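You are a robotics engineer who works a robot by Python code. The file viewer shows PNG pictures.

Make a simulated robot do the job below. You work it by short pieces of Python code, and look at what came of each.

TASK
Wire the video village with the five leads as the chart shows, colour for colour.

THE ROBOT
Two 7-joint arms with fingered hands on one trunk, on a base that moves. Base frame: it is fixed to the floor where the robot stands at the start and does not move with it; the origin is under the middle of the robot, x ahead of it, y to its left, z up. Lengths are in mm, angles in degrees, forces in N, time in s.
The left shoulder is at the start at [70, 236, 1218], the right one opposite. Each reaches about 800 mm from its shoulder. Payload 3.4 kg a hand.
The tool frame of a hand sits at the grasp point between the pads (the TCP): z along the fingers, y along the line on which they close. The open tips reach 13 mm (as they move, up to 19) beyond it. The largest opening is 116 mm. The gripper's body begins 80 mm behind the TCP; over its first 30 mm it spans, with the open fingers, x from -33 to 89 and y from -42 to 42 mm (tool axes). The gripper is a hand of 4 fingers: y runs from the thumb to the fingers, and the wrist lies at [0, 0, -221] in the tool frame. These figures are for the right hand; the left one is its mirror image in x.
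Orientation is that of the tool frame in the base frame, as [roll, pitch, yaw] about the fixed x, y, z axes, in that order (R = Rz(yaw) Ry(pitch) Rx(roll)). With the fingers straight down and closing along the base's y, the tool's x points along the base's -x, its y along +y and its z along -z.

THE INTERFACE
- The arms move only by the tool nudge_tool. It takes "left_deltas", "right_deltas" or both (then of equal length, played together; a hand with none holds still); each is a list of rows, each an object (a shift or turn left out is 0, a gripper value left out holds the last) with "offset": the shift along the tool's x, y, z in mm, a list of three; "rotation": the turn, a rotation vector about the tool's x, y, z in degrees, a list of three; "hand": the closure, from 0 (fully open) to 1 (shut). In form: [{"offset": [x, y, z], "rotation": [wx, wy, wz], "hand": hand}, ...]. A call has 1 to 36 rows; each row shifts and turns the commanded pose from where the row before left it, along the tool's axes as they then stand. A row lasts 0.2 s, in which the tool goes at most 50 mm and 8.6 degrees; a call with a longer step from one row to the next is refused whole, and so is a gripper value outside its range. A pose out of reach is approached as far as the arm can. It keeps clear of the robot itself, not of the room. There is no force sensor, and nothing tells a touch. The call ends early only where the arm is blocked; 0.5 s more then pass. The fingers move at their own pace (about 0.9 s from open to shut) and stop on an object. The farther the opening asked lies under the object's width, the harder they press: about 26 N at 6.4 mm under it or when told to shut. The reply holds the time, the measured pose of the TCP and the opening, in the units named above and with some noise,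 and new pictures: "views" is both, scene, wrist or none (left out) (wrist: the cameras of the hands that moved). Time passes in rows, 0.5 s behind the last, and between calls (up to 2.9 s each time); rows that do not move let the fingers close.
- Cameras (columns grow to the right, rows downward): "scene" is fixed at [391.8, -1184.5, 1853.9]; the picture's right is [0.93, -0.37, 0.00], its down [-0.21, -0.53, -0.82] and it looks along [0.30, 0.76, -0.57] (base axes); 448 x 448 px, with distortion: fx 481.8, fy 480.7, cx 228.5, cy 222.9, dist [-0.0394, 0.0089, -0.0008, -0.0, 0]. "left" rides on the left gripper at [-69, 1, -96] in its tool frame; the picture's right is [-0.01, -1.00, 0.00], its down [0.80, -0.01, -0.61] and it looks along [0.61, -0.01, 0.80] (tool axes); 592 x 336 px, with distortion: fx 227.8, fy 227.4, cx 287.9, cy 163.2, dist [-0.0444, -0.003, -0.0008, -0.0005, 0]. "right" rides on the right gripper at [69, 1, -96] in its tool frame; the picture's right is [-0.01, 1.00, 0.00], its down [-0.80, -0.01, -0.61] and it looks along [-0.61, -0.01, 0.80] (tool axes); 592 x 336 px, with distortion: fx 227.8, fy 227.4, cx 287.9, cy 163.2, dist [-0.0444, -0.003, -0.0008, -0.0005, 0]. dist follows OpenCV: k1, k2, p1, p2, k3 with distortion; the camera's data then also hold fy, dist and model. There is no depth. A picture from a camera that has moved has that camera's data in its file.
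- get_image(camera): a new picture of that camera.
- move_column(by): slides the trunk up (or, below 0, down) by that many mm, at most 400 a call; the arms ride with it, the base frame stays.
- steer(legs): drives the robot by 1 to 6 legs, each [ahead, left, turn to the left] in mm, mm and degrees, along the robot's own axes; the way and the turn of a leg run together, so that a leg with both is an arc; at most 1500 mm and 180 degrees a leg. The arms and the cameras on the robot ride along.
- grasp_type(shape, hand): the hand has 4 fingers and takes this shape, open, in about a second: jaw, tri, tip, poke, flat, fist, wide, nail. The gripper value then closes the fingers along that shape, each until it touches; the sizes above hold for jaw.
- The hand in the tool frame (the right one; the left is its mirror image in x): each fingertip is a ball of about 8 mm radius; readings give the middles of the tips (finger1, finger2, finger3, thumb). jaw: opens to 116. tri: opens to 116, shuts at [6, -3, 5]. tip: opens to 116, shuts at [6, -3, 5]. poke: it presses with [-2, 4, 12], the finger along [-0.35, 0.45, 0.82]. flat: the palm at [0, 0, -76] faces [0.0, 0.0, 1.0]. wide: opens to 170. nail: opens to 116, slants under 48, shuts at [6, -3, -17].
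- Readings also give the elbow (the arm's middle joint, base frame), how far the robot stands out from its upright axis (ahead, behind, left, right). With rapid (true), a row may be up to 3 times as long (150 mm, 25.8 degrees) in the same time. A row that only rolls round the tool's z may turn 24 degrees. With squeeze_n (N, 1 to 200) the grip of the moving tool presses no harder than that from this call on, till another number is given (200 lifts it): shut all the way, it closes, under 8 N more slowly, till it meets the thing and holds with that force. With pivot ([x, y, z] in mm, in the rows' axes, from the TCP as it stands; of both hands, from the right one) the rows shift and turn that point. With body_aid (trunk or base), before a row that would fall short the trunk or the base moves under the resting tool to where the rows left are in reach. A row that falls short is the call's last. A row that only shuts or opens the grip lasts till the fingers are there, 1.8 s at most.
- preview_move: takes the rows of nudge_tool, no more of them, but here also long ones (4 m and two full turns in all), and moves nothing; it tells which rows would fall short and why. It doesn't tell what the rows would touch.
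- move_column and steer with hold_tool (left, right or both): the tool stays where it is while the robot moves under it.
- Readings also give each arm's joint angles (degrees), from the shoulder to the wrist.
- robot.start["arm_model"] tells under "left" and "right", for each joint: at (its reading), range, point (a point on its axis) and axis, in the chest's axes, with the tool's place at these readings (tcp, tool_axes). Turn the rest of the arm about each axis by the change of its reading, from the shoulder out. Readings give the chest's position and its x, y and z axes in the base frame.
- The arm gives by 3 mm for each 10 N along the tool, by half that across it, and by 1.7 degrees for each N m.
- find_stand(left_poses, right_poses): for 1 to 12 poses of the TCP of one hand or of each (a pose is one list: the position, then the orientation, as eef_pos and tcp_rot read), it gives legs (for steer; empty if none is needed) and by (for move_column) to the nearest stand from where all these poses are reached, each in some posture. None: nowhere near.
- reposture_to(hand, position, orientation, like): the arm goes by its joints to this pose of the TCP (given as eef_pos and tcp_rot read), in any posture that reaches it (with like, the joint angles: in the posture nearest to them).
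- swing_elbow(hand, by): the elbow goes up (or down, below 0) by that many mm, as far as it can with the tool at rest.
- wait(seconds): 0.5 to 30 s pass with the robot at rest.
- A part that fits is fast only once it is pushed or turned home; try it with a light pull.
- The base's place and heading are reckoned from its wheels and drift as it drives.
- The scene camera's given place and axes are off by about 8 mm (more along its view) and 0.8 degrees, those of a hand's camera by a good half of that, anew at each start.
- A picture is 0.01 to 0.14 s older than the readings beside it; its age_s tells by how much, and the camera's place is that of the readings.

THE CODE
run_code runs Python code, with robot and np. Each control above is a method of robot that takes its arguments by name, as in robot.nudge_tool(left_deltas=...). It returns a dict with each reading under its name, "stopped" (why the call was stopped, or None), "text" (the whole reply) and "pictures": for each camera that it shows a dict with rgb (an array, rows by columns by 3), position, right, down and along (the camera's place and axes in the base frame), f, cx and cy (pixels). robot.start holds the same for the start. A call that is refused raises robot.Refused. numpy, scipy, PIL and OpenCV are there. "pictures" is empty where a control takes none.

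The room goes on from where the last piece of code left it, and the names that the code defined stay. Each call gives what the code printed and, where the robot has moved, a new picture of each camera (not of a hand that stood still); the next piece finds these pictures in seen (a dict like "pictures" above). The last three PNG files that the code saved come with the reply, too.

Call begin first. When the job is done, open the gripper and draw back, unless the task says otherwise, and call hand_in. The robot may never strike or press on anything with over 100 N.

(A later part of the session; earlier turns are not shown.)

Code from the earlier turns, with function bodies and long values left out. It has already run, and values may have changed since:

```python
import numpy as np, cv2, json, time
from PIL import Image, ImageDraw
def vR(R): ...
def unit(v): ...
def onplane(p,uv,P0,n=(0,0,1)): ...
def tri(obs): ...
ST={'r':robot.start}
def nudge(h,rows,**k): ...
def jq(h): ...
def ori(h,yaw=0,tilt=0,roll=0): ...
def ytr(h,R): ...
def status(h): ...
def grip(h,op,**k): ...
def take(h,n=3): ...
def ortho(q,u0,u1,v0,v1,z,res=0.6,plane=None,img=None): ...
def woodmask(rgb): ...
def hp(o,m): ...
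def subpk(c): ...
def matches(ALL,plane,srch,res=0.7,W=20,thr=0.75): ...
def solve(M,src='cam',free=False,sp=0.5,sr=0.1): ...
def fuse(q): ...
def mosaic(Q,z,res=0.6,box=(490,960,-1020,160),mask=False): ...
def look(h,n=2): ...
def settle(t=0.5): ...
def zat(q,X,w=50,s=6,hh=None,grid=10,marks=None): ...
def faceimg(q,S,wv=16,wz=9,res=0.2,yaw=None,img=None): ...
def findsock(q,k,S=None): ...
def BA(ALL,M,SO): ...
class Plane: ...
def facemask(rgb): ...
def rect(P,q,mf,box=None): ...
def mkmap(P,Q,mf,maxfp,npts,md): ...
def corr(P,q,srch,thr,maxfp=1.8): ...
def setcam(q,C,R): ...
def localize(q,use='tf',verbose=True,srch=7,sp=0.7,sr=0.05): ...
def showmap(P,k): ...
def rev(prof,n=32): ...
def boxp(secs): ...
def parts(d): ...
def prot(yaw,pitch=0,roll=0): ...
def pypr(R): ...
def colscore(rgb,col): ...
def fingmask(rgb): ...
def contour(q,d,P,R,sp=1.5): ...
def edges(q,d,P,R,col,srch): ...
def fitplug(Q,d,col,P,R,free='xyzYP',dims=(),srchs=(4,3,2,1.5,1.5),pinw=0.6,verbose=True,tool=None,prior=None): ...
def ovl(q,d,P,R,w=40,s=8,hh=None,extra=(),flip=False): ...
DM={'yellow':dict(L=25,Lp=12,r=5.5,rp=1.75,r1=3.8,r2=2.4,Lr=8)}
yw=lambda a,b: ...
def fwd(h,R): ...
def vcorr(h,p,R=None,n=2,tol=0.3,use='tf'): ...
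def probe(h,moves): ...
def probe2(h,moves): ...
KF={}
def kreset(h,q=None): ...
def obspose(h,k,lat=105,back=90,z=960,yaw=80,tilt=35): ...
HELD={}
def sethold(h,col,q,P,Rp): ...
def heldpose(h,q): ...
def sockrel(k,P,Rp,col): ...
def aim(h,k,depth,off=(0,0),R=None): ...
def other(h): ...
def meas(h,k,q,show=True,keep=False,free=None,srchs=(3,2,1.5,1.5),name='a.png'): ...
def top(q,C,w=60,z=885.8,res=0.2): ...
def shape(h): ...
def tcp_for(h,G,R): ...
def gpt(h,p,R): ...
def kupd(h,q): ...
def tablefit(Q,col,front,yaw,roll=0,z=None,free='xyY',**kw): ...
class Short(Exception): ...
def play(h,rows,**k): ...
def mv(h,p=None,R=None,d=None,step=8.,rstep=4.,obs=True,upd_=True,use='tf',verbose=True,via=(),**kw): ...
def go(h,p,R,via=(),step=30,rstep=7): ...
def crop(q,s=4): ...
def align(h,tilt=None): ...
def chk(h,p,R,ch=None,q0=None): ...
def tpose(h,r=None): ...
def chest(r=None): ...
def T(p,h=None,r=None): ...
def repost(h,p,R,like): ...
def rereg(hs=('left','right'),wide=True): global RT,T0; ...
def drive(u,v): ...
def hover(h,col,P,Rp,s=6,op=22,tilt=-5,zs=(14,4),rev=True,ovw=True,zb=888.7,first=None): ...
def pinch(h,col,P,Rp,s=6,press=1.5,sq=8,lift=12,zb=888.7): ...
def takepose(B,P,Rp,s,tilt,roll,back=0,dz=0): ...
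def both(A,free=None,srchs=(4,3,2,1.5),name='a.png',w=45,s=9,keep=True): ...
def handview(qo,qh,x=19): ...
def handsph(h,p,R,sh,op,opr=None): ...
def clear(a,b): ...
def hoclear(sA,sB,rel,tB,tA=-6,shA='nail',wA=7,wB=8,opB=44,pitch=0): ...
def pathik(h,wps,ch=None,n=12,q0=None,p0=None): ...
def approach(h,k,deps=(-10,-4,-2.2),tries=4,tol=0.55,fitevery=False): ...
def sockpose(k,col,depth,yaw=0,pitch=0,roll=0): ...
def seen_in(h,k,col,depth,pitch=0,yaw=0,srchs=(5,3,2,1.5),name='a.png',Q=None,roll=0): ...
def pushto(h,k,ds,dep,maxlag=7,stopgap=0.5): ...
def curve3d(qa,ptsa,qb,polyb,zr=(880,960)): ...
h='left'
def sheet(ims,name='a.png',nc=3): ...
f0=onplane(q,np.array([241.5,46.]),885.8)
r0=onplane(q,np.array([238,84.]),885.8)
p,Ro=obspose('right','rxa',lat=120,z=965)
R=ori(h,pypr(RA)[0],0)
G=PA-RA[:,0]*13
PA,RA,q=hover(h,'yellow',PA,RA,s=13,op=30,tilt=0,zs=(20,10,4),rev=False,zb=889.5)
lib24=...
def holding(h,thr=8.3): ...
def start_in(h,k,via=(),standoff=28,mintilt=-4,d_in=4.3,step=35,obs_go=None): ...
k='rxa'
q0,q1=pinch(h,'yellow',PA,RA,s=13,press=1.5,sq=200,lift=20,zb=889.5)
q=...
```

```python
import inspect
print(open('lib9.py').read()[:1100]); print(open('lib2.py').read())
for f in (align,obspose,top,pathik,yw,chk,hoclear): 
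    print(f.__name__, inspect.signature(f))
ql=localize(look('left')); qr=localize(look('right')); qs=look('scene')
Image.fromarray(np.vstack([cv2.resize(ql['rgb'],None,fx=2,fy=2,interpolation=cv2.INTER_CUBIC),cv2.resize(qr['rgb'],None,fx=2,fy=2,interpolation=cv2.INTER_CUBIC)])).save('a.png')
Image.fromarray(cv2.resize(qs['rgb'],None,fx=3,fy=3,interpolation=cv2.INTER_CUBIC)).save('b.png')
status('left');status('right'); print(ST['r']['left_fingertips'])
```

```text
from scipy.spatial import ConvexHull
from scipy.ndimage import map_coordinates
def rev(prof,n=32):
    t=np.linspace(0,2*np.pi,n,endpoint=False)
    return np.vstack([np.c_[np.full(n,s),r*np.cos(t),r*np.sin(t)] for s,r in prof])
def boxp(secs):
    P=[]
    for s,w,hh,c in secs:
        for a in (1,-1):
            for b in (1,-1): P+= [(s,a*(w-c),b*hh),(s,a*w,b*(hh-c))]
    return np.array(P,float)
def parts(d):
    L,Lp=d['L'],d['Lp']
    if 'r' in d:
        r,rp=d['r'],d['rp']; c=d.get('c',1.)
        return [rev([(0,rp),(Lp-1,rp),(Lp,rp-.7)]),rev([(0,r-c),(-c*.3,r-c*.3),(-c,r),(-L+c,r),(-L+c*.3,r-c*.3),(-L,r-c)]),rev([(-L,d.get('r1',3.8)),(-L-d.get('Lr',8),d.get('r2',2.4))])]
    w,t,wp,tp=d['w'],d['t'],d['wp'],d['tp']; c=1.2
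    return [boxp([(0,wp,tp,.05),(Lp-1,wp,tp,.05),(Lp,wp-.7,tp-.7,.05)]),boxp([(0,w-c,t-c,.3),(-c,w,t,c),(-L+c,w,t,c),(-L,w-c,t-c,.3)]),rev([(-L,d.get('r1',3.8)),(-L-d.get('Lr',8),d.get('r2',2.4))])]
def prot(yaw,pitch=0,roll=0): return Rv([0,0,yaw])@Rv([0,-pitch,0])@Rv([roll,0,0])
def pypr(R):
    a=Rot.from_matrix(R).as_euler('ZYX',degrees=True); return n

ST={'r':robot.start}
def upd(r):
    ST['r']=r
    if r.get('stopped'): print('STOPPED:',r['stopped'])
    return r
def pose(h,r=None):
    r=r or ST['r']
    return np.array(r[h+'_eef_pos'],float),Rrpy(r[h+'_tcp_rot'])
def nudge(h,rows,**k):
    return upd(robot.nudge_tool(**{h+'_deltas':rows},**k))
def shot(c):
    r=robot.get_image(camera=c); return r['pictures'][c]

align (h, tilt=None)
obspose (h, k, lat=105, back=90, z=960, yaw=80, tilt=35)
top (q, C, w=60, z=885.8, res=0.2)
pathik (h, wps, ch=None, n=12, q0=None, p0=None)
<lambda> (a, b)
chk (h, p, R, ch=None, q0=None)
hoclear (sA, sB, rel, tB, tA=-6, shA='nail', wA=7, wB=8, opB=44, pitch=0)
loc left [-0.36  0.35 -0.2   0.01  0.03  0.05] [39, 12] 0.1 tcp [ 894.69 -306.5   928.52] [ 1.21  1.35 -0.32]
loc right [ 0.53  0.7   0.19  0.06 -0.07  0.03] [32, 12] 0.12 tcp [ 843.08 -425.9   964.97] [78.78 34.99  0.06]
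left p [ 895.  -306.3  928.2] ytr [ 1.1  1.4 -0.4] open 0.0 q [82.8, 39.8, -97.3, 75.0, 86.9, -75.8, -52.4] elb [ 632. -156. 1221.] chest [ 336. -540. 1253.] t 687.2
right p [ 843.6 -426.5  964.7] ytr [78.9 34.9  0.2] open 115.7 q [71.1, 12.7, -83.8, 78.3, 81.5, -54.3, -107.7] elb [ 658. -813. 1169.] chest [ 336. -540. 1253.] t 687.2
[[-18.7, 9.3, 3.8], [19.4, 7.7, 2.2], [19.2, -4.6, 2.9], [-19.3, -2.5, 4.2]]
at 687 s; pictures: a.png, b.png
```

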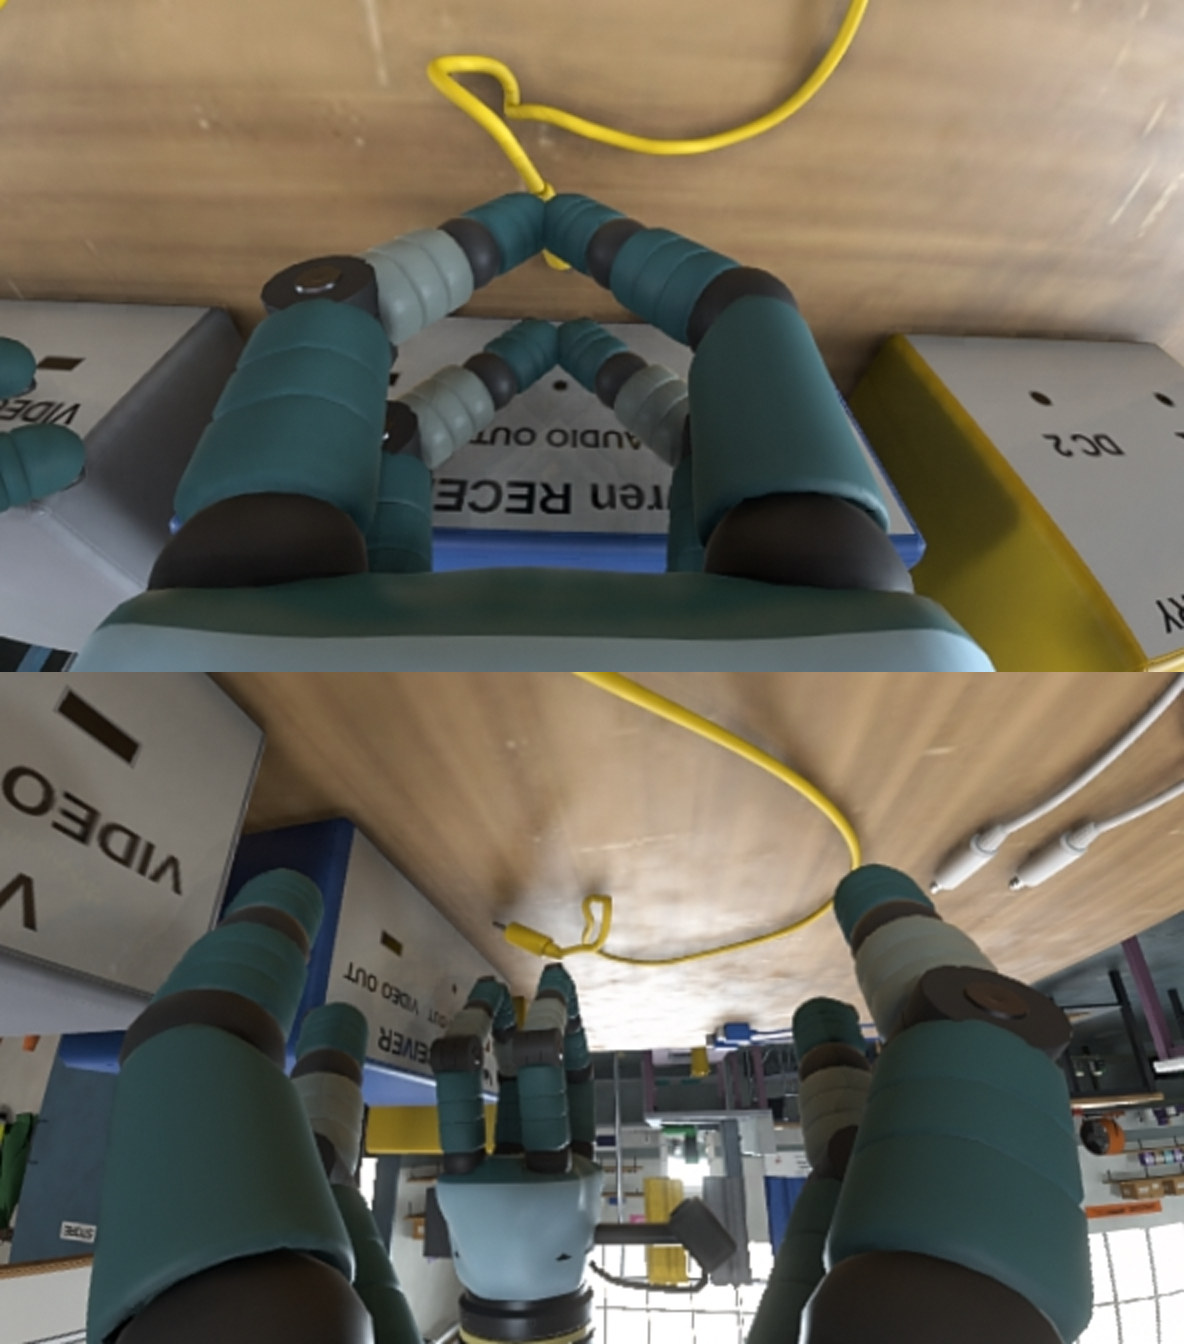

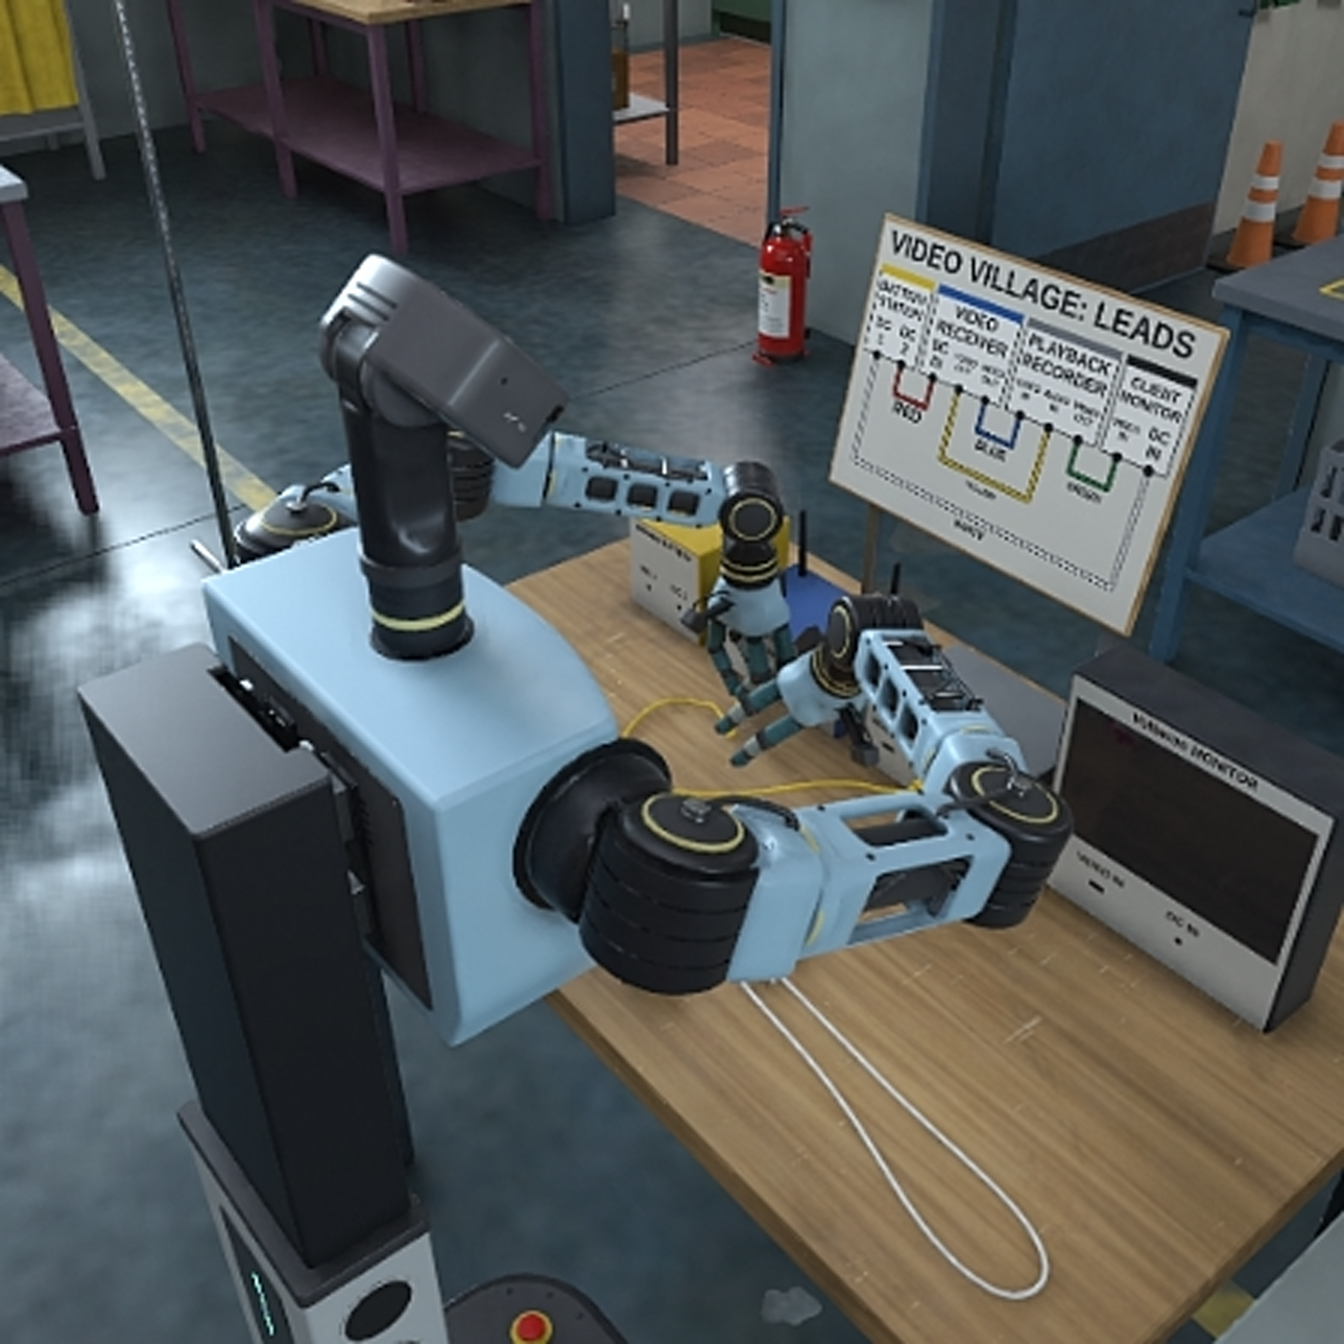

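```python
kreset('left',ql)
q=mv('left',d=[-15,0,15]); grip('left',50); q=localize(look('left')); qr=localize(look('right'))
C=np.array([885,-305,890.])
sheet([zat(q,C,60,8,50),zat(qr,C,60,8,50)],'a.png')
```

```text
left at [ 881.85 -306.16  943.13] [ 1.2  1.3 -0.3] err [ 2.15  0.34 -0.39] [48, 14] open 0.0
loc left [-0.75 -0.14  0.   -0.03 -0.05  0.05] [47, 17] 0.08 tcp [ 881.72 -306.17  943.23] [ 1.2   1.36 -0.33]
loc right [ 0.47  0.56  0.23  0.07 -0.07  0.01] [29, 14] 0.14 tcp [ 843.12 -426.01  965.02] [78.76 34.99  0.06]
at 690 s; pictures: scene, left, a.png
```

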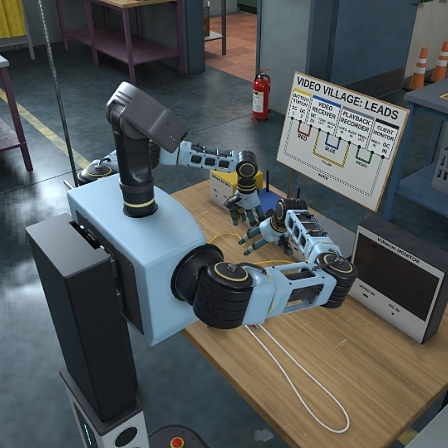

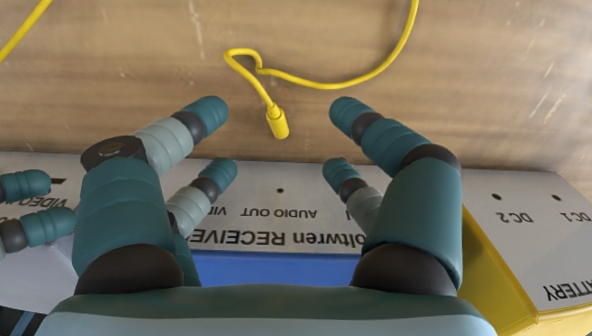

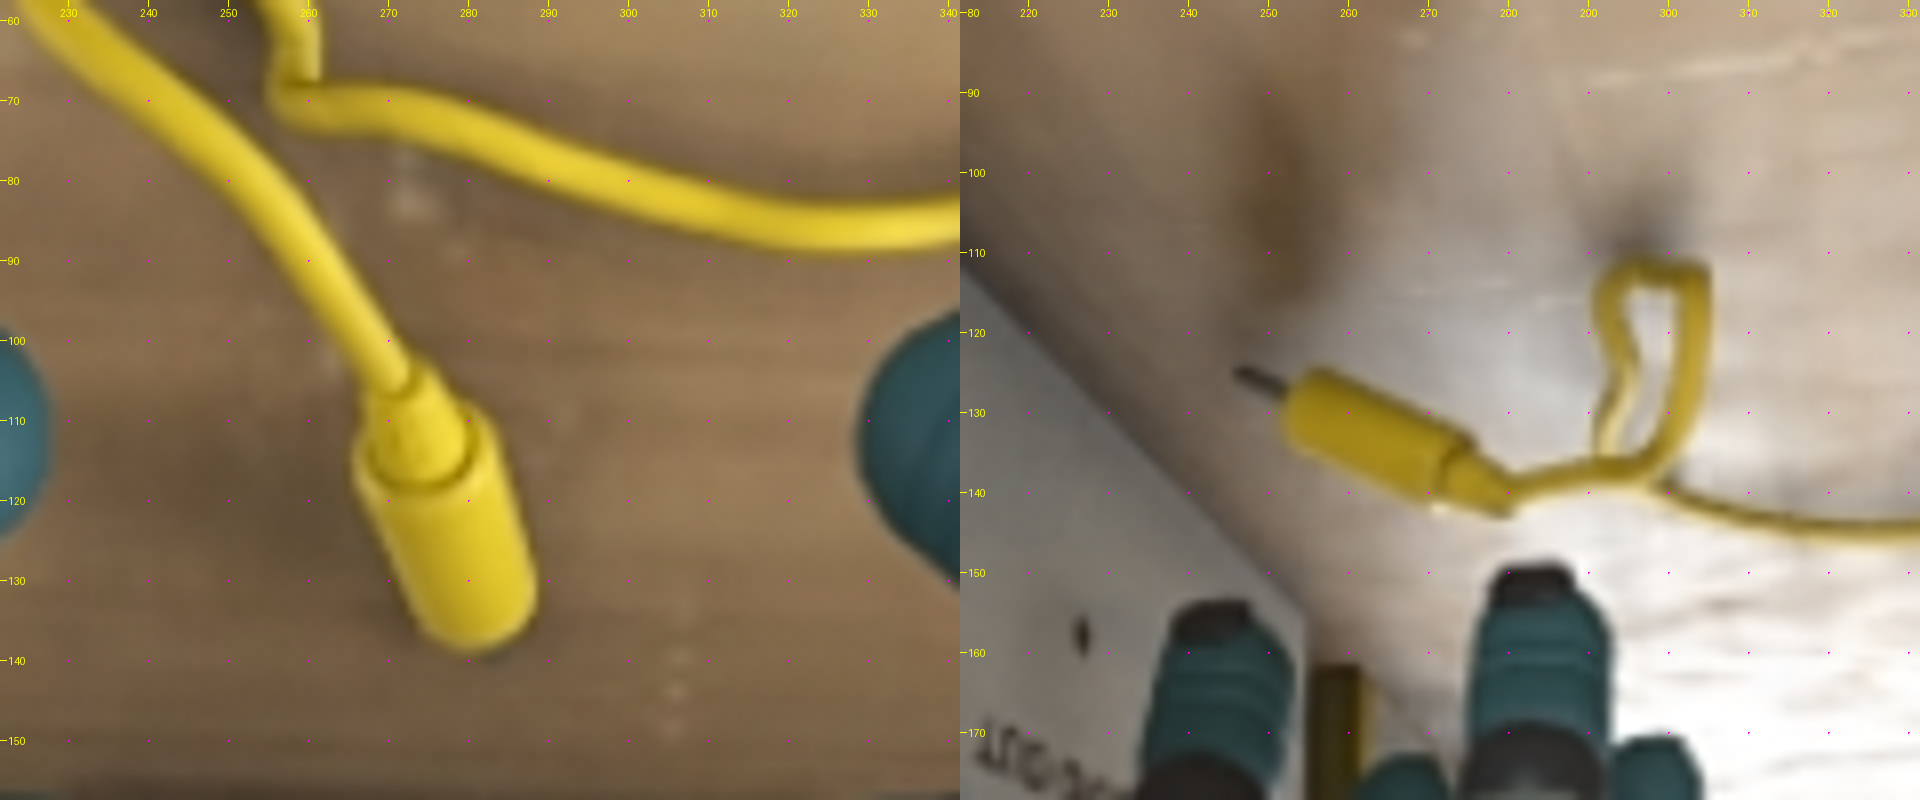

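```python
F,e1=tri([(q,(281,132)),(qr,(254.5,129))]); Bk,e2=tri([(q,(274,114)),(qr,(272.5,137))]); print(F,e1,Bk,e2)
d=unit(F-Bk); yaw=np.degrees(np.arctan2(d[1],d[0])); pit=np.degrees(np.arcsin(d[2])); print(yaw,pit)
P,Rp,_=fitplug([q,qr],DM['yellow'],'yellow',F,prot(yaw,pit))
sheet([ovl(q,DM['yellow'],P,Rp,45,9,40),ovl(qr,DM['yellow'],P,Rp,45,9,40)],'a.png')
```

```text
[ 905.62 -305.88  888.  ] [0.34, 0.24] [ 883.37 -310.37  901.96] [0.35, 0.21]
11.419755425321677 -31.59160853023986
plug [ 904.84 -305.83  888.32] [ 10.2 -33.   -0. ] tip [ 916.39 -303.74  880.69] n [53, 55] res 0.27 sd [0.11 0.09 0.1  0.3  0.25] {}
at 690 s; pictures: a.png
```

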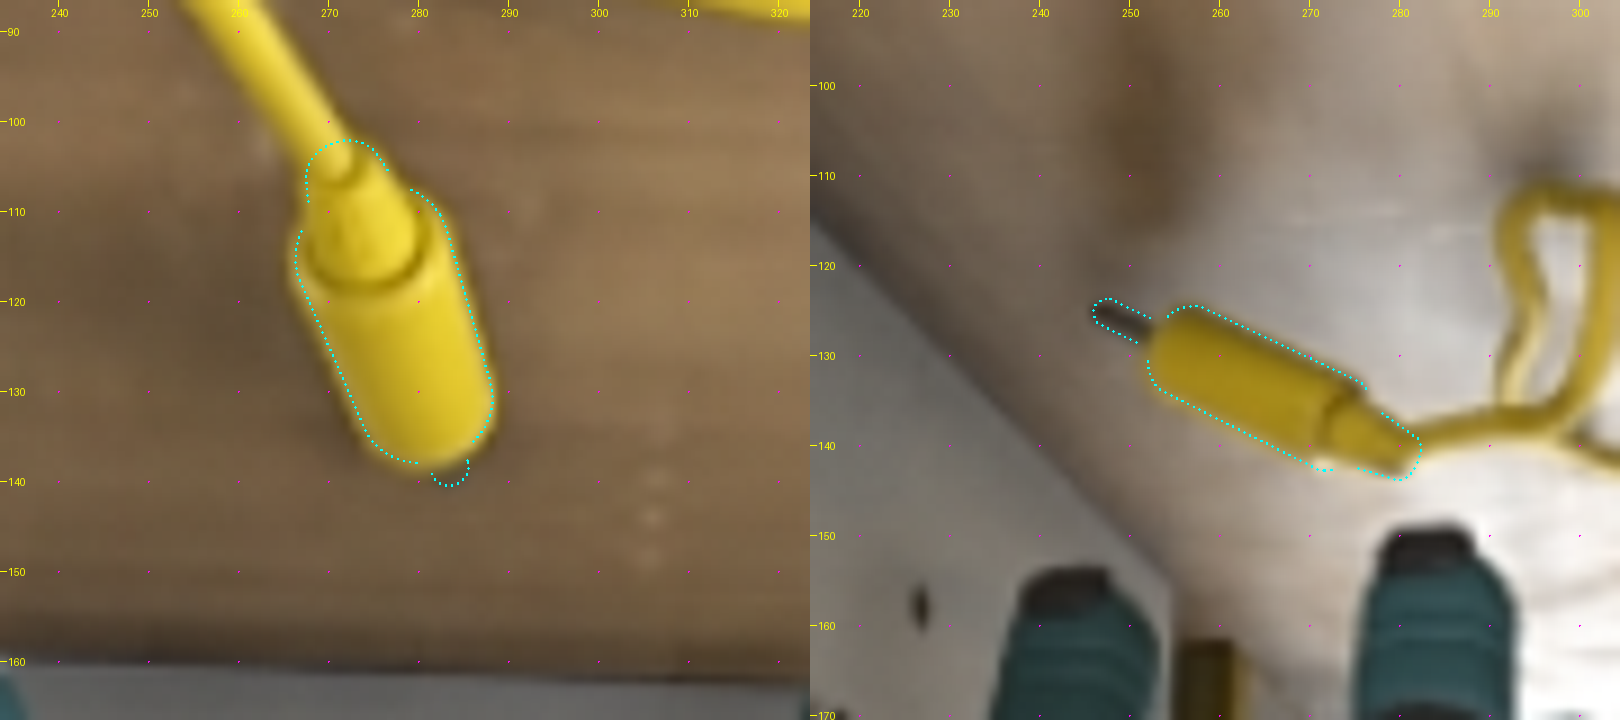

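```python
c3=curve3d(q,[(271,104),(262,88),(252,76),(240,67),(228,57),(234,51),(250,52),(258,60),(259,70)],qr,[(281,140),(290,138),(297,137),(301,132),(303,122),(304,113),(298,112),(292,114),(294,124),(292,135)],zr=(880,915))
print(c3)
Py,Rpy=P,Rp
for t in (0,-5,-10):
    R=ori('left',10.2,t); G=P-Rp[:,0]*18; print(t,G,G-38*fwd('left',R), G+30*fwd('left',R)-97*R[:,2], G+30*fwd('left',R)-130*R[:,2])
```

```text
[[ 873.76 -311.89  907.      0.09]
 [ 863.28 -316.99  908.      0.07]
 [ 858.69 -323.55  900.75    0.02]
 [ 851.16 -328.7   909.      0.05]
 [ 847.45 -336.22  903.      0.08]
 [ 846.35 -334.53  893.25    0.07]
 [ 847.62 -325.53  889.25    0.02]
 [ 850.14 -319.82  897.5     0.05]
 [ 853.6  -318.56  905.5     0.04]]
0 [ 889.99 -308.51  898.13] [ 852.59 -315.24  898.13] [ 919.52 -303.2   995.13] [ 919.52 -303.2  1028.13]
-5 [ 889.99 -308.51  898.13] [ 852.73 -315.22  901.44] [ 927.73 -301.72  992.14] [ 930.56 -301.21 1025.02]
-10 [ 889.99 -308.51  898.13] [ 853.16 -315.14  904.72] [ 935.65 -300.3   988.44] [ 941.29 -299.28 1020.94]
at 690 s; pictures: none, as the robot has not moved
```

```python
h='left'; grip(h,62)
R=ori(h,10.2,-6); G=Py-Rpy[:,0]*18.5
q=mv(h,tcp_for(h,G+[0,0,25],R),R)
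q=mv(h,tcp_for(h,G,R),R,step=6)
grip(h,26)
sethold(h,'yellow',q,Py,Rpy)
P,Rp,qa,qb=both(h)
```

```text
left at [ 870.74 -311.32  930.14] [10.  -5.9 -0.1] err [-0.68  0.54  0.48] [39, 23] open 61.1
left at [ 870.64 -311.04  904.97] [10.  -6.  -0.2] err [-0.78  0.81  0.3 ] [22, 8] open 61.1
plug [ 905.27 -309.33  887.52] [  8.  -34.4   0. ] tip [ 916.71 -307.73  879.61] n [49, 27] res 0.25 sd [0.18 0.07 0.21 0.23 0.28] {}
 loc [28, 8] [30, 15] moved [ 0.58 -3.64 -0.88] [-2.3 -1.3  0. ]
  left s 19.75 axis rel. pads (y,z) [3.89 0.16]
  right s 107.17 axis rel. pads (y,z) [45.34 65.55]
at 695 s; pictures: scene, left, a.png
```

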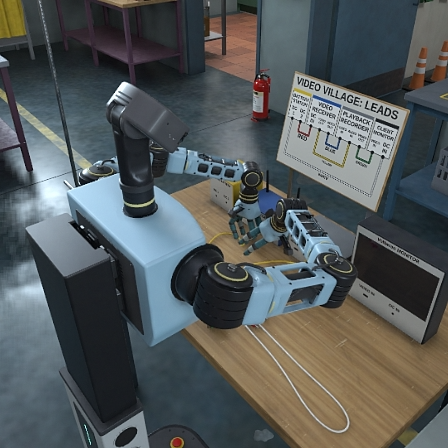

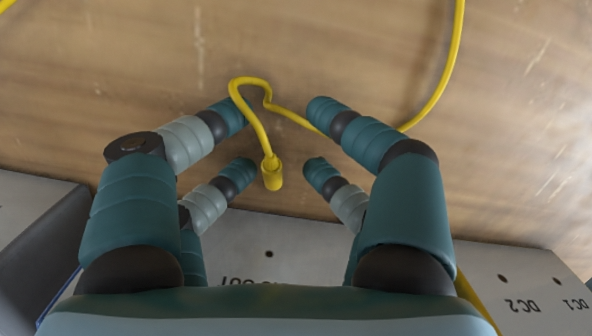

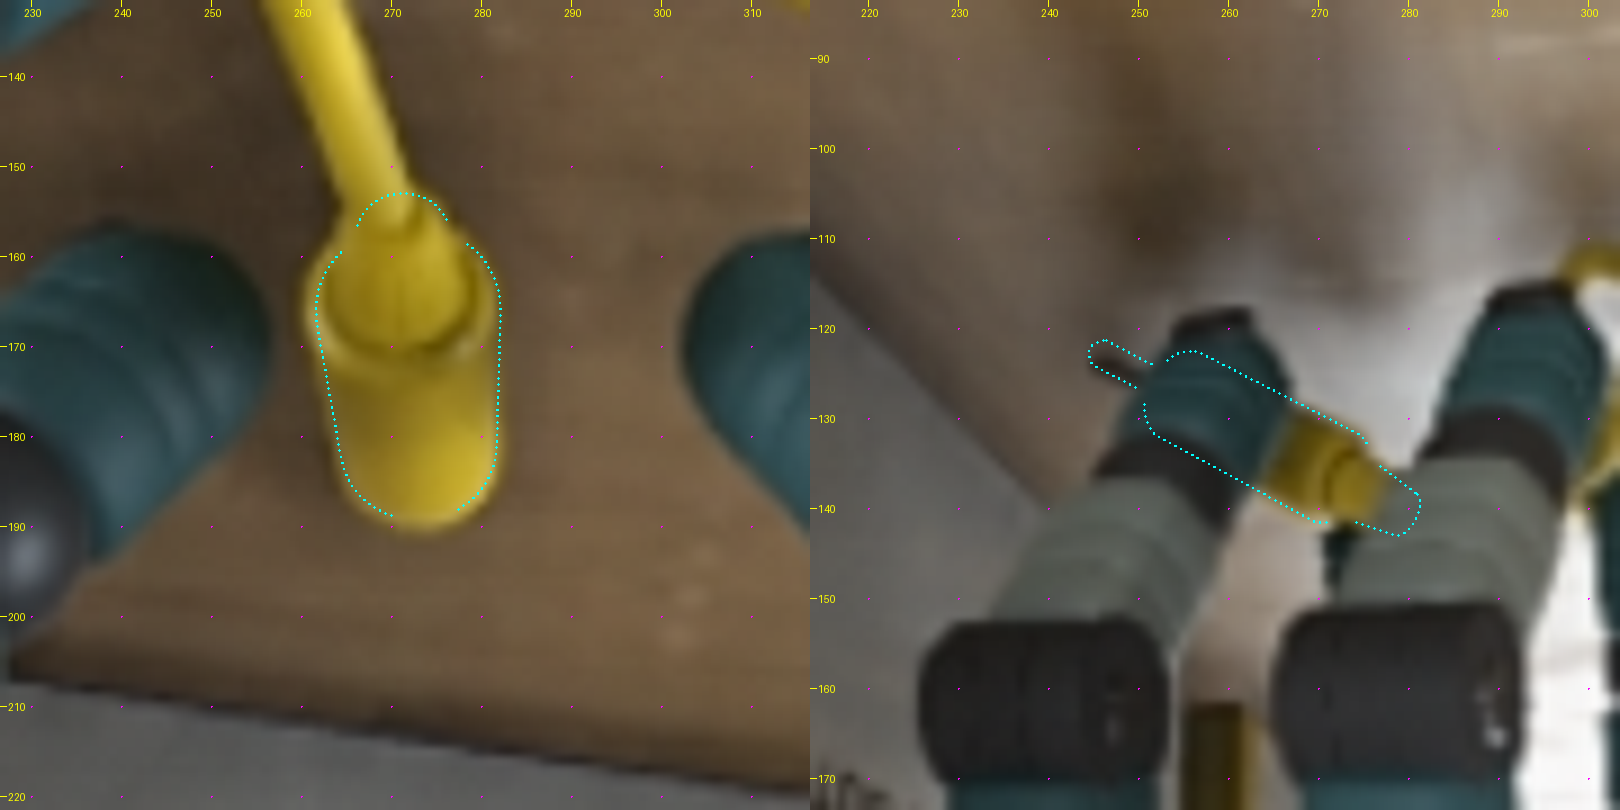

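```python
q=mv(h,d=[0.2,-1.5,0.3],upd_=True)
r=nudge(h,[{'hand':1.0},{},{}],squeeze_n=200); print(r[h+'_opening'],r[h+'_fingertips'])
H=HELD[h]; G=H['p']-H['R'][:,0]*19.5; H['p']=H['p']-np.array([0,G[1],0])
P,Rp,qa,qb=both(h)
```

```text
left at [ 870.9  -312.59  905.18] [10.  -6.  -0.2] err [-0.14  0.15 -0.  ] [26, 9] open 24.8
0.0 [[-19.0, 7.7, 6.1], [18.5, 10.5, 5.4], [19.1, -11.3, 3.8], [-19.1, -2.8, 5.4]]
plug [ 905.17 -307.02  888.69] [  6.6 -29.6   0. ] tip [ 917.26 -305.62  881.76] n [39, 37] res 0.3 sd [0.14 0.06 0.17 0.2  0.25] {}
 loc [36, 8] [34, 15] moved [ 0.36 -0.04  1.07] [-1.4  4.7  0. ]
  left s 19.33 axis rel. pads (y,z) [-0.33  0.7 ]
  right s 102.0 axis rel. pads (y,z) [46.74 75.21]
at 697 s; pictures: scene, left, a.png
```

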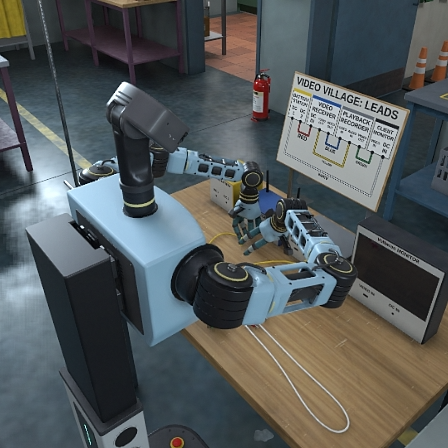

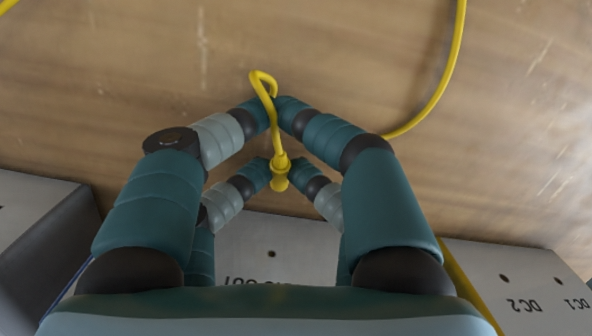

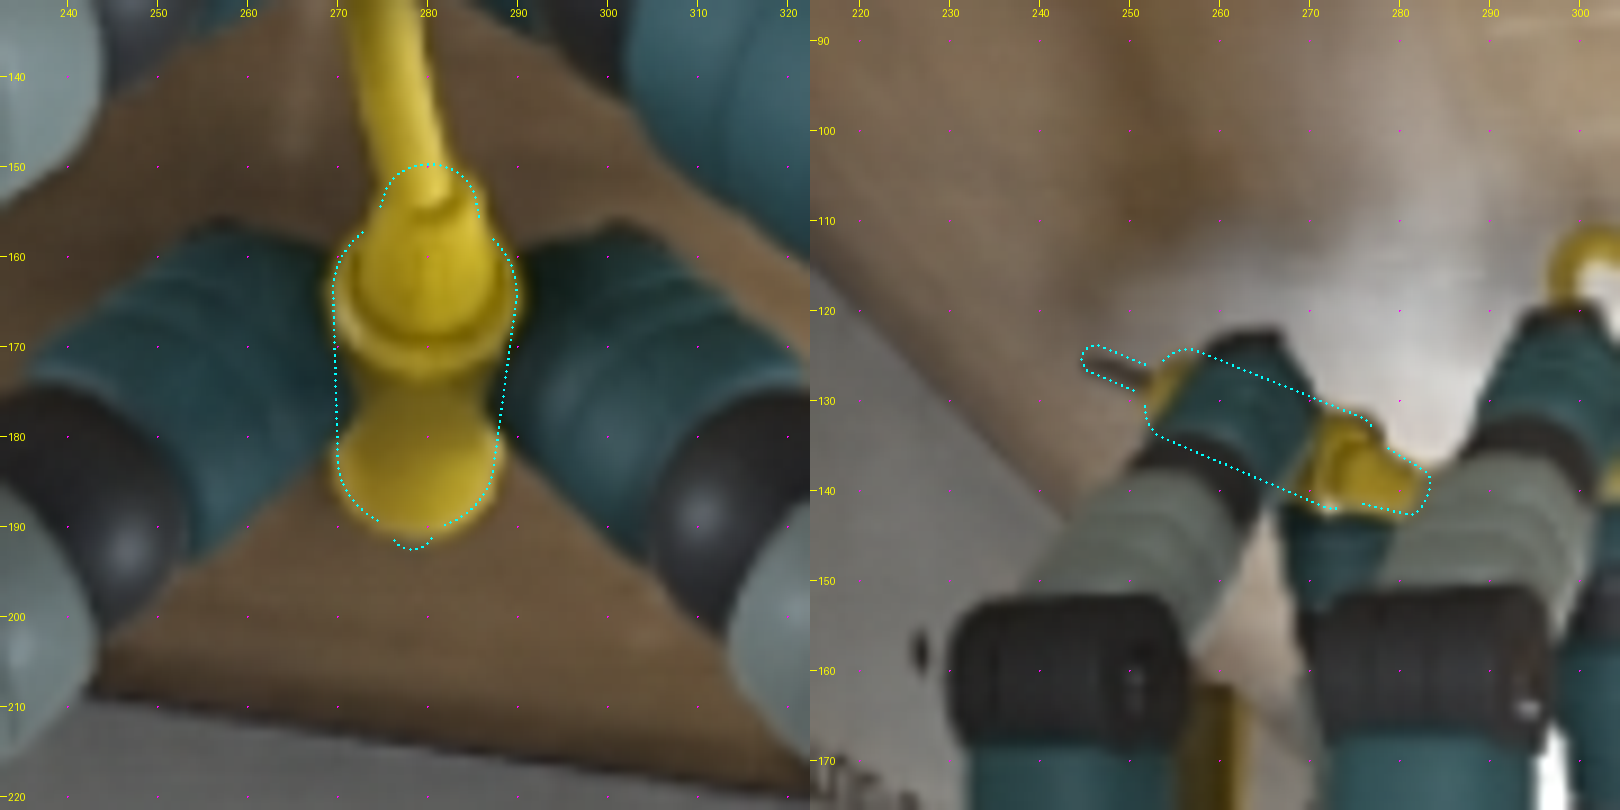

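```python
k='rxa'
q=mv(h,d=[-8,0,22])
R=align(h); print(ytr(h,R))
q=mv(h,aim(h,k,-18,R=R),R,step=10,rstep=5)
q2,P,Rp=meas(h,k,q,keep=True,srchs=(4,3,2,1.5)); print(ST['r'][h+'_fingertips'])
```

```text
left at [ 861.54 -312.57  928.26] [10.  -5.9 -0.1] err [-1.42  0.08  1.08] [63, 20] open 0.0
[ 1.79 23.6  -1.79]
left at [ 866.99 -306.55  915.61] [ 1.9 23.3 -1.8] err [ 0.6  -0.76 -1.47] [58, 20] open 0.0
 tip(depth,left,up) rigid [-17.37  -0.64  -1.74] [ 0.1 -0.3  0. ]  fit [-17.73  -0.14  -1.33] [0.8 0.  0. ] obs [37, 13]
[[-19.0, 7.7, 6.1], [19.1, 10.1, 5.0], [19.1, -11.3, 3.8], [-19.1, -2.8, 5.4]]
at 700 s; pictures: scene, left, a.png
```

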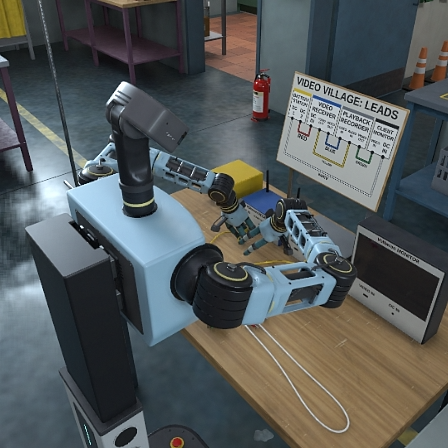

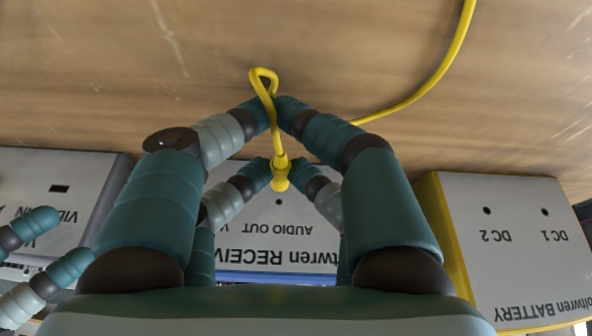

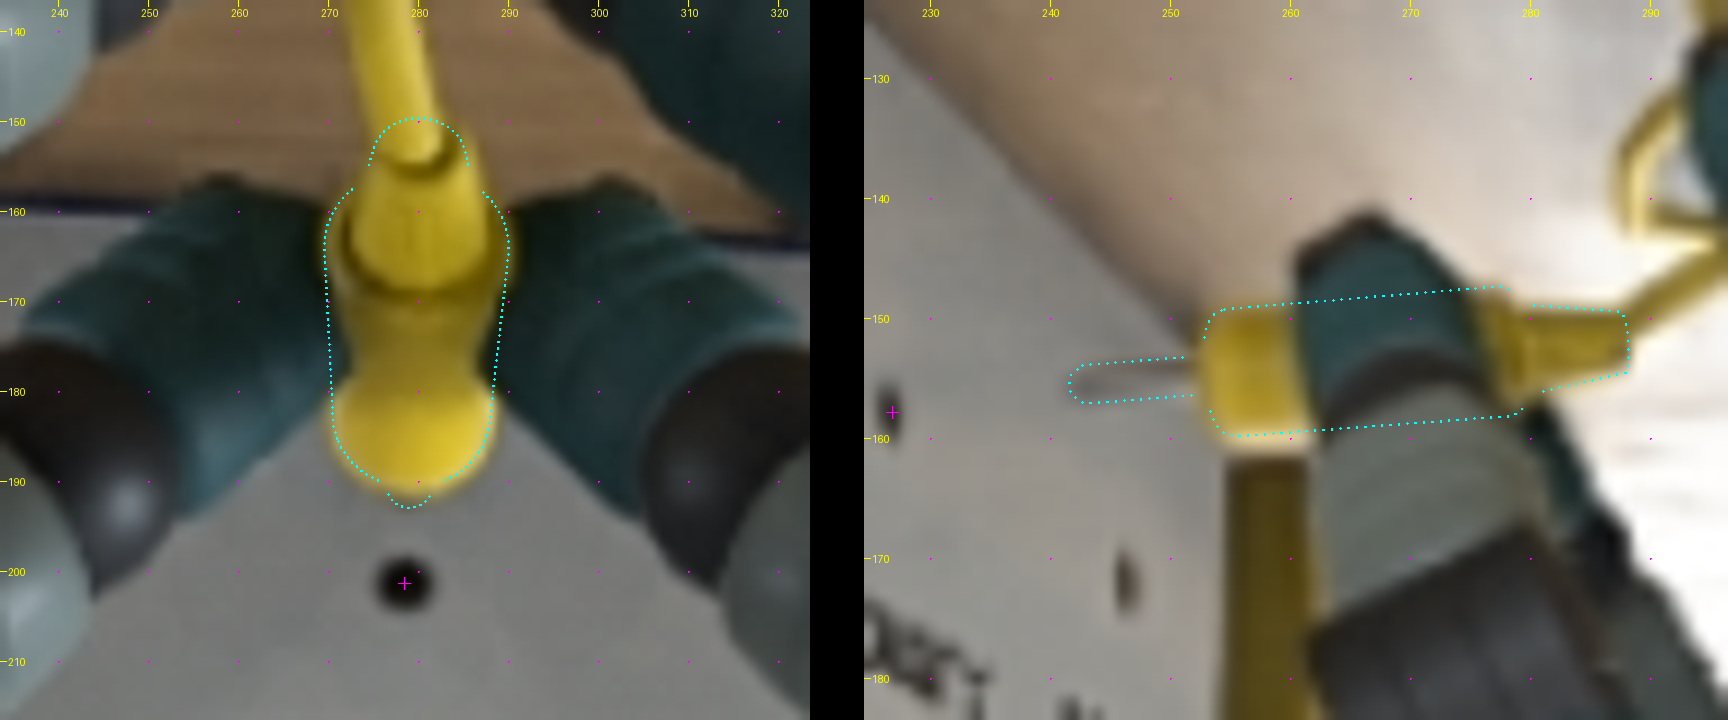

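```python
q=approach(h,k,deps=(-8,-2.2),tries=3,tol=0.5)
q2,P,Rp=meas(h,k,q,keep=True)
q=mv(h,aim(h,k,2.5),step=2.,upd_=False); q2,P,Rp=meas(h,k,q); print(ST['r'][h+'_fingertips'])
```

```text
tip [-7.72 -0.25 -0.38] open 0.0
  tip [-2.24  1.03 -1.5 ] open 0.0
  tip [-1.09  0.57 -0.39]
  tip [-2.53  0.24 -0.19]
 tip(depth,left,up) rigid [-2.53  0.24 -0.19] [0.8 0.  0. ]  fit [-2.66  0.24 -0.24] [ 0.7 -0.3  0. ] obs [38, 14]
left at [ 886.31 -307.73  917.7 ] [ 1.9 23.2 -1.8] err [-1.04 -0.95  0.71] [50, 18] open 0.0
 tip(depth,left,up) rigid [ 1.48 -0.96  0.64] [ 0.7 -0.4  0. ]  fit [ 1.38 -0.48 -0.09] [ 1.6 -1.4  0. ] obs [35, 12]
[[-19.0, 7.7, 6.1], [19.1, 10.1, 5.0], [19.1, -11.3, 3.8], [-19.1, -2.8, 5.4]]
at 704 s; pictures: scene, left, a.png
```

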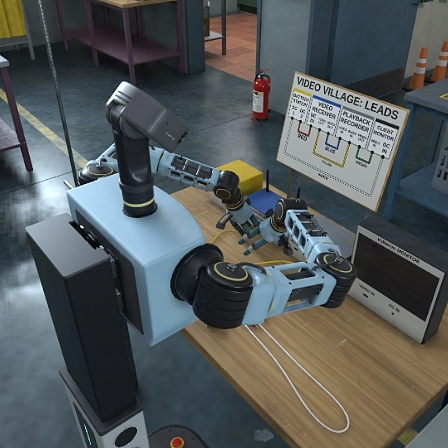

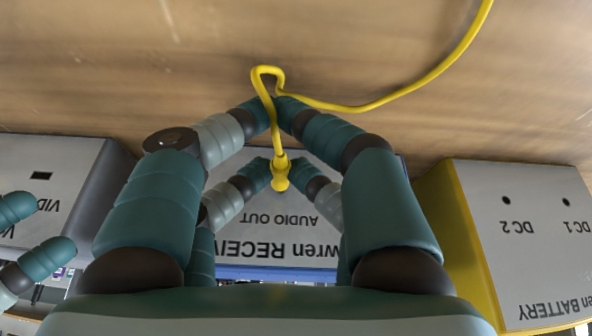

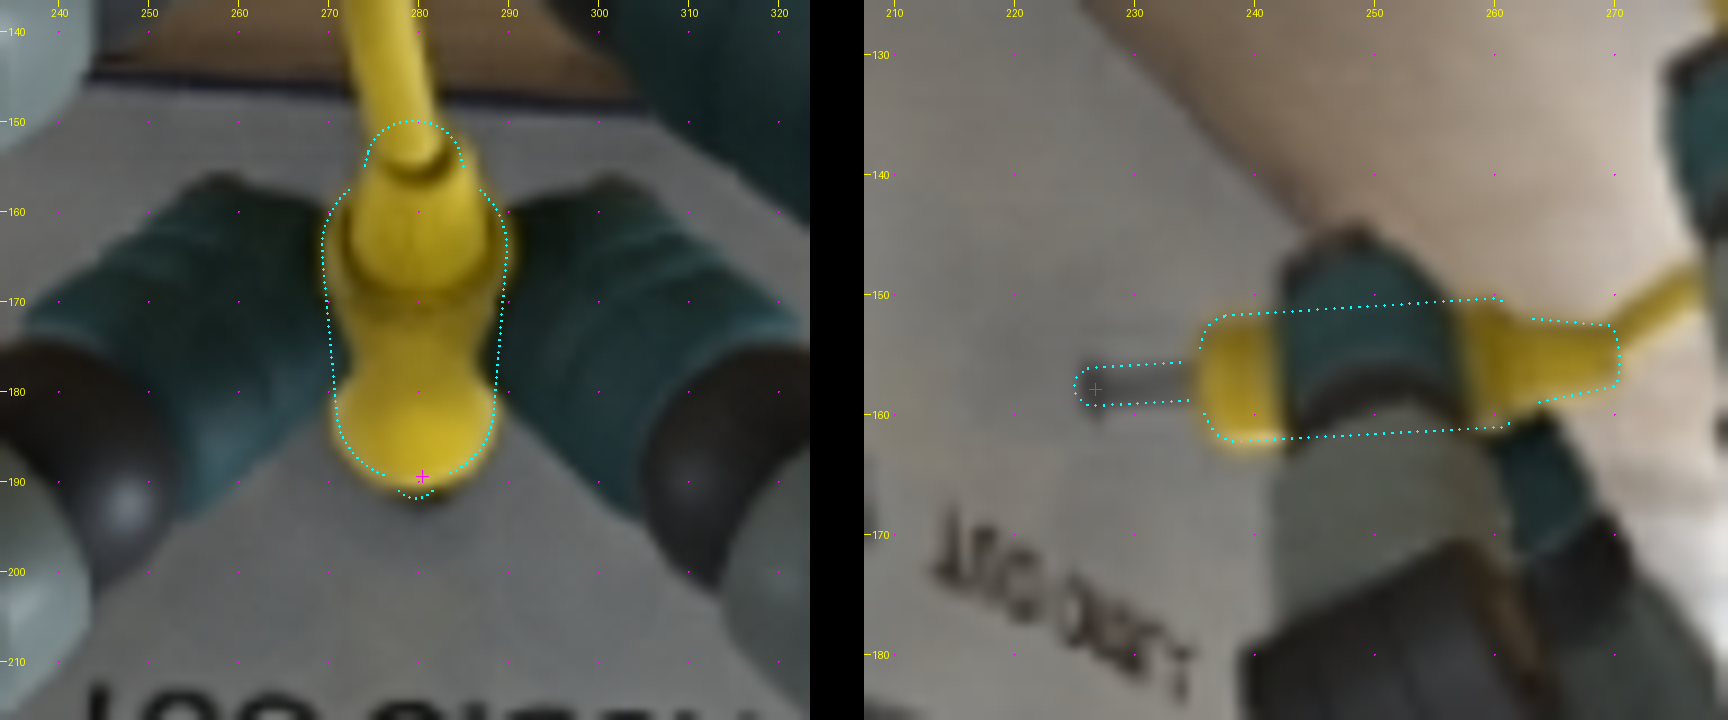

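```python
kupd(h,q)
P,Rp,Q=pushto(h,k,[5,8,11,14,16.5,18.5,20.5],1.4)
```

```text
left at [ 888.81 -306.9   917.8 ] [ 1.9 23.3 -1.8] err [-1.03 -0.06  0.75] [50, 18] open 0.0
 in socket: depth 3.47 gap 10.52 ypr [ 1.6 -1.7 -0. ] [[50, 18], [37, 12]]
  pads: s 18.39 axis rel. pads (y,z) [-0.2   0.45]
left at [ 891.74 -307.1   917.67] [ 1.9 23.2 -1.8] err [-1.1  -0.21  0.61] [49, 18] open 0.0
 in socket: depth 6.5 gap 7.48 ypr [ 1.8 -1.4  0. ] [[49, 18], [35, 13]]
  pads: s 18.49 axis rel. pads (y,z) [-0.29  0.57]
left at [ 893.02 -306.76  918.77] [ 1.9 23.1 -1.8] err [-2.83  0.18  1.71] [48, 16] open 0.0
 in socket: depth 7.54 gap 6.43 ypr [ 1.3 -3.6  0. ] [[48, 16], [37, 13]]
  pads: s 18.32 axis rel. pads (y,z) [-0.26  0.62]
left at [ 894.79 -306.97  918.25] [ 1.9 23.  -1.8] err [-4.05  0.03  1.2 ] [45, 16] open 0.0
 in socket: depth 8.86 gap 5.12 ypr [ 1.7 -2.5 -0. ] [[45, 16], [39, 13]]
  pads: s 17.82 axis rel. pads (y,z) [-0.29  0.56]
left at [ 898.9  -307.01  917.73] [ 1.9 23.1 -1.8] err [-2.44  0.04  0.67] [47, 16] open 0.0
 in socket: depth 13.3 gap 0.69 ypr [ 1.7 -1.8 -0. ] [[47, 16], [38, 11]]
  pads: s 18.13 axis rel. pads (y,z) [-0.37  0.59]
left at [ 899.42 -306.97  917.73] [ 1.9 23.2 -1.8] err [-3.92  0.12  0.67] [47, 16] open 0.0
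 in socket: depth 13.9 gap 0.1 ypr [-0.8 -1.   0. ] [[47, 16], [31, 13]]
  pads: s 18.17 axis rel. pads (y,z) [-1.09  0.88]
[[-19.0, 7.7, 6.1], [18.3, 10.4, 3.6], [19.1, -11.3, 3.8], [-19.1, -2.8, 5.4]]
at 709 s; pictures: scene, left, a.png
```

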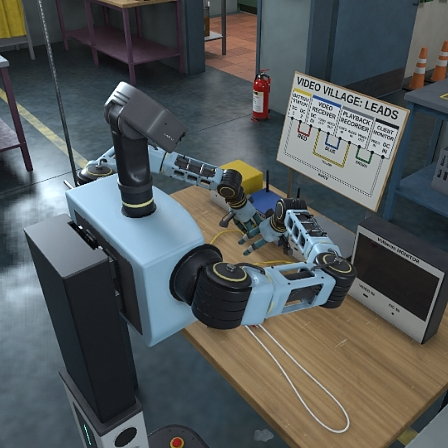

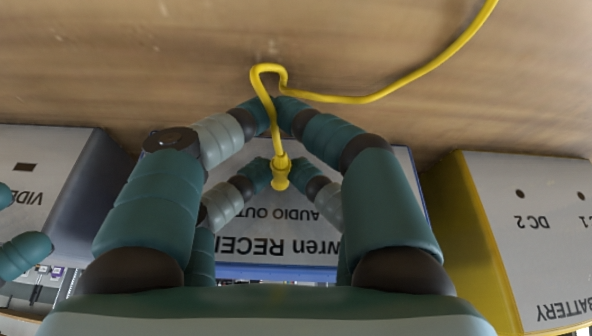

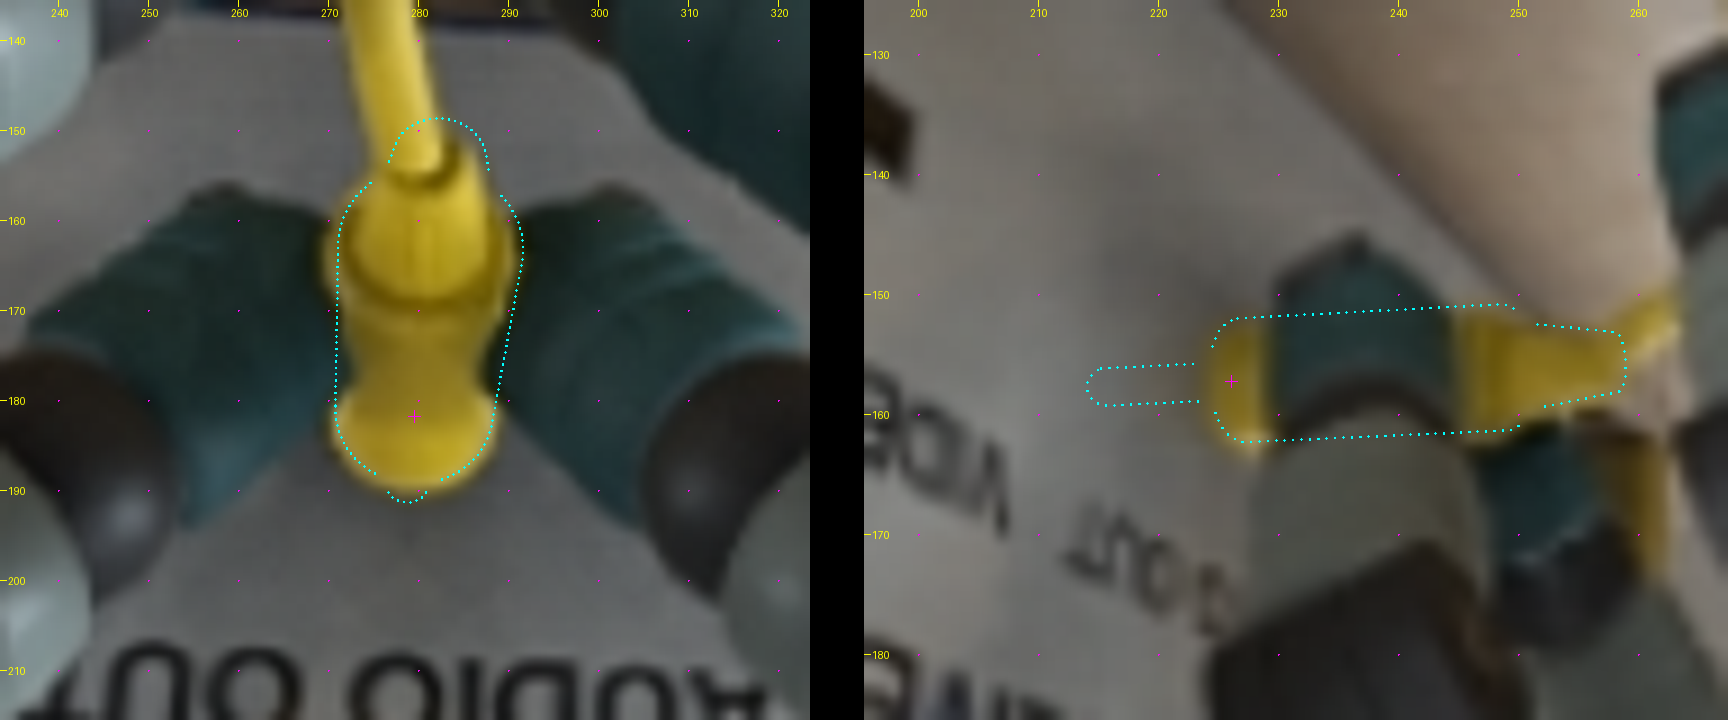

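```python
q=mv(h,aim(h,k,12.5),step=1.5,upd_=False); P,Rp,Q=seen_in(h,k,'yellow',13.8,0,Q=[q,localize(look('right'),verbose=False)],srchs=(3,2,1.5),name='b.png')
q=mv(h,aim(h,k,14),step=1.5,upd_=False,obs=False)
grip(h,36); P,Rp,Q=seen_in(h,k,'yellow',13.8,0,srchs=(3,2,1.5))
```

```text
left at [ 898.66 -307.39  917.8 ] [ 2.  23.2 -1.8] err [ 1.31 -0.42  0.74] [51, 16] open 0.0
 in socket: depth 13.9 gap 0.08 ypr [ 2.2 -1.5  0. ] [[51, 16], [34, 14]]
  pads: s 19.0 axis rel. pads (y,z) [-0.48  0.75]
 in socket: depth 14.65 gap -0.66 ypr [ 1.1 -0.9  0. ] [[45, 18], [38, 12]]
  pads: s 19.75 axis rel. pads (y,z) [-1.45  1.21]
at 712 s; pictures: scene, left, b.png, a.png
```

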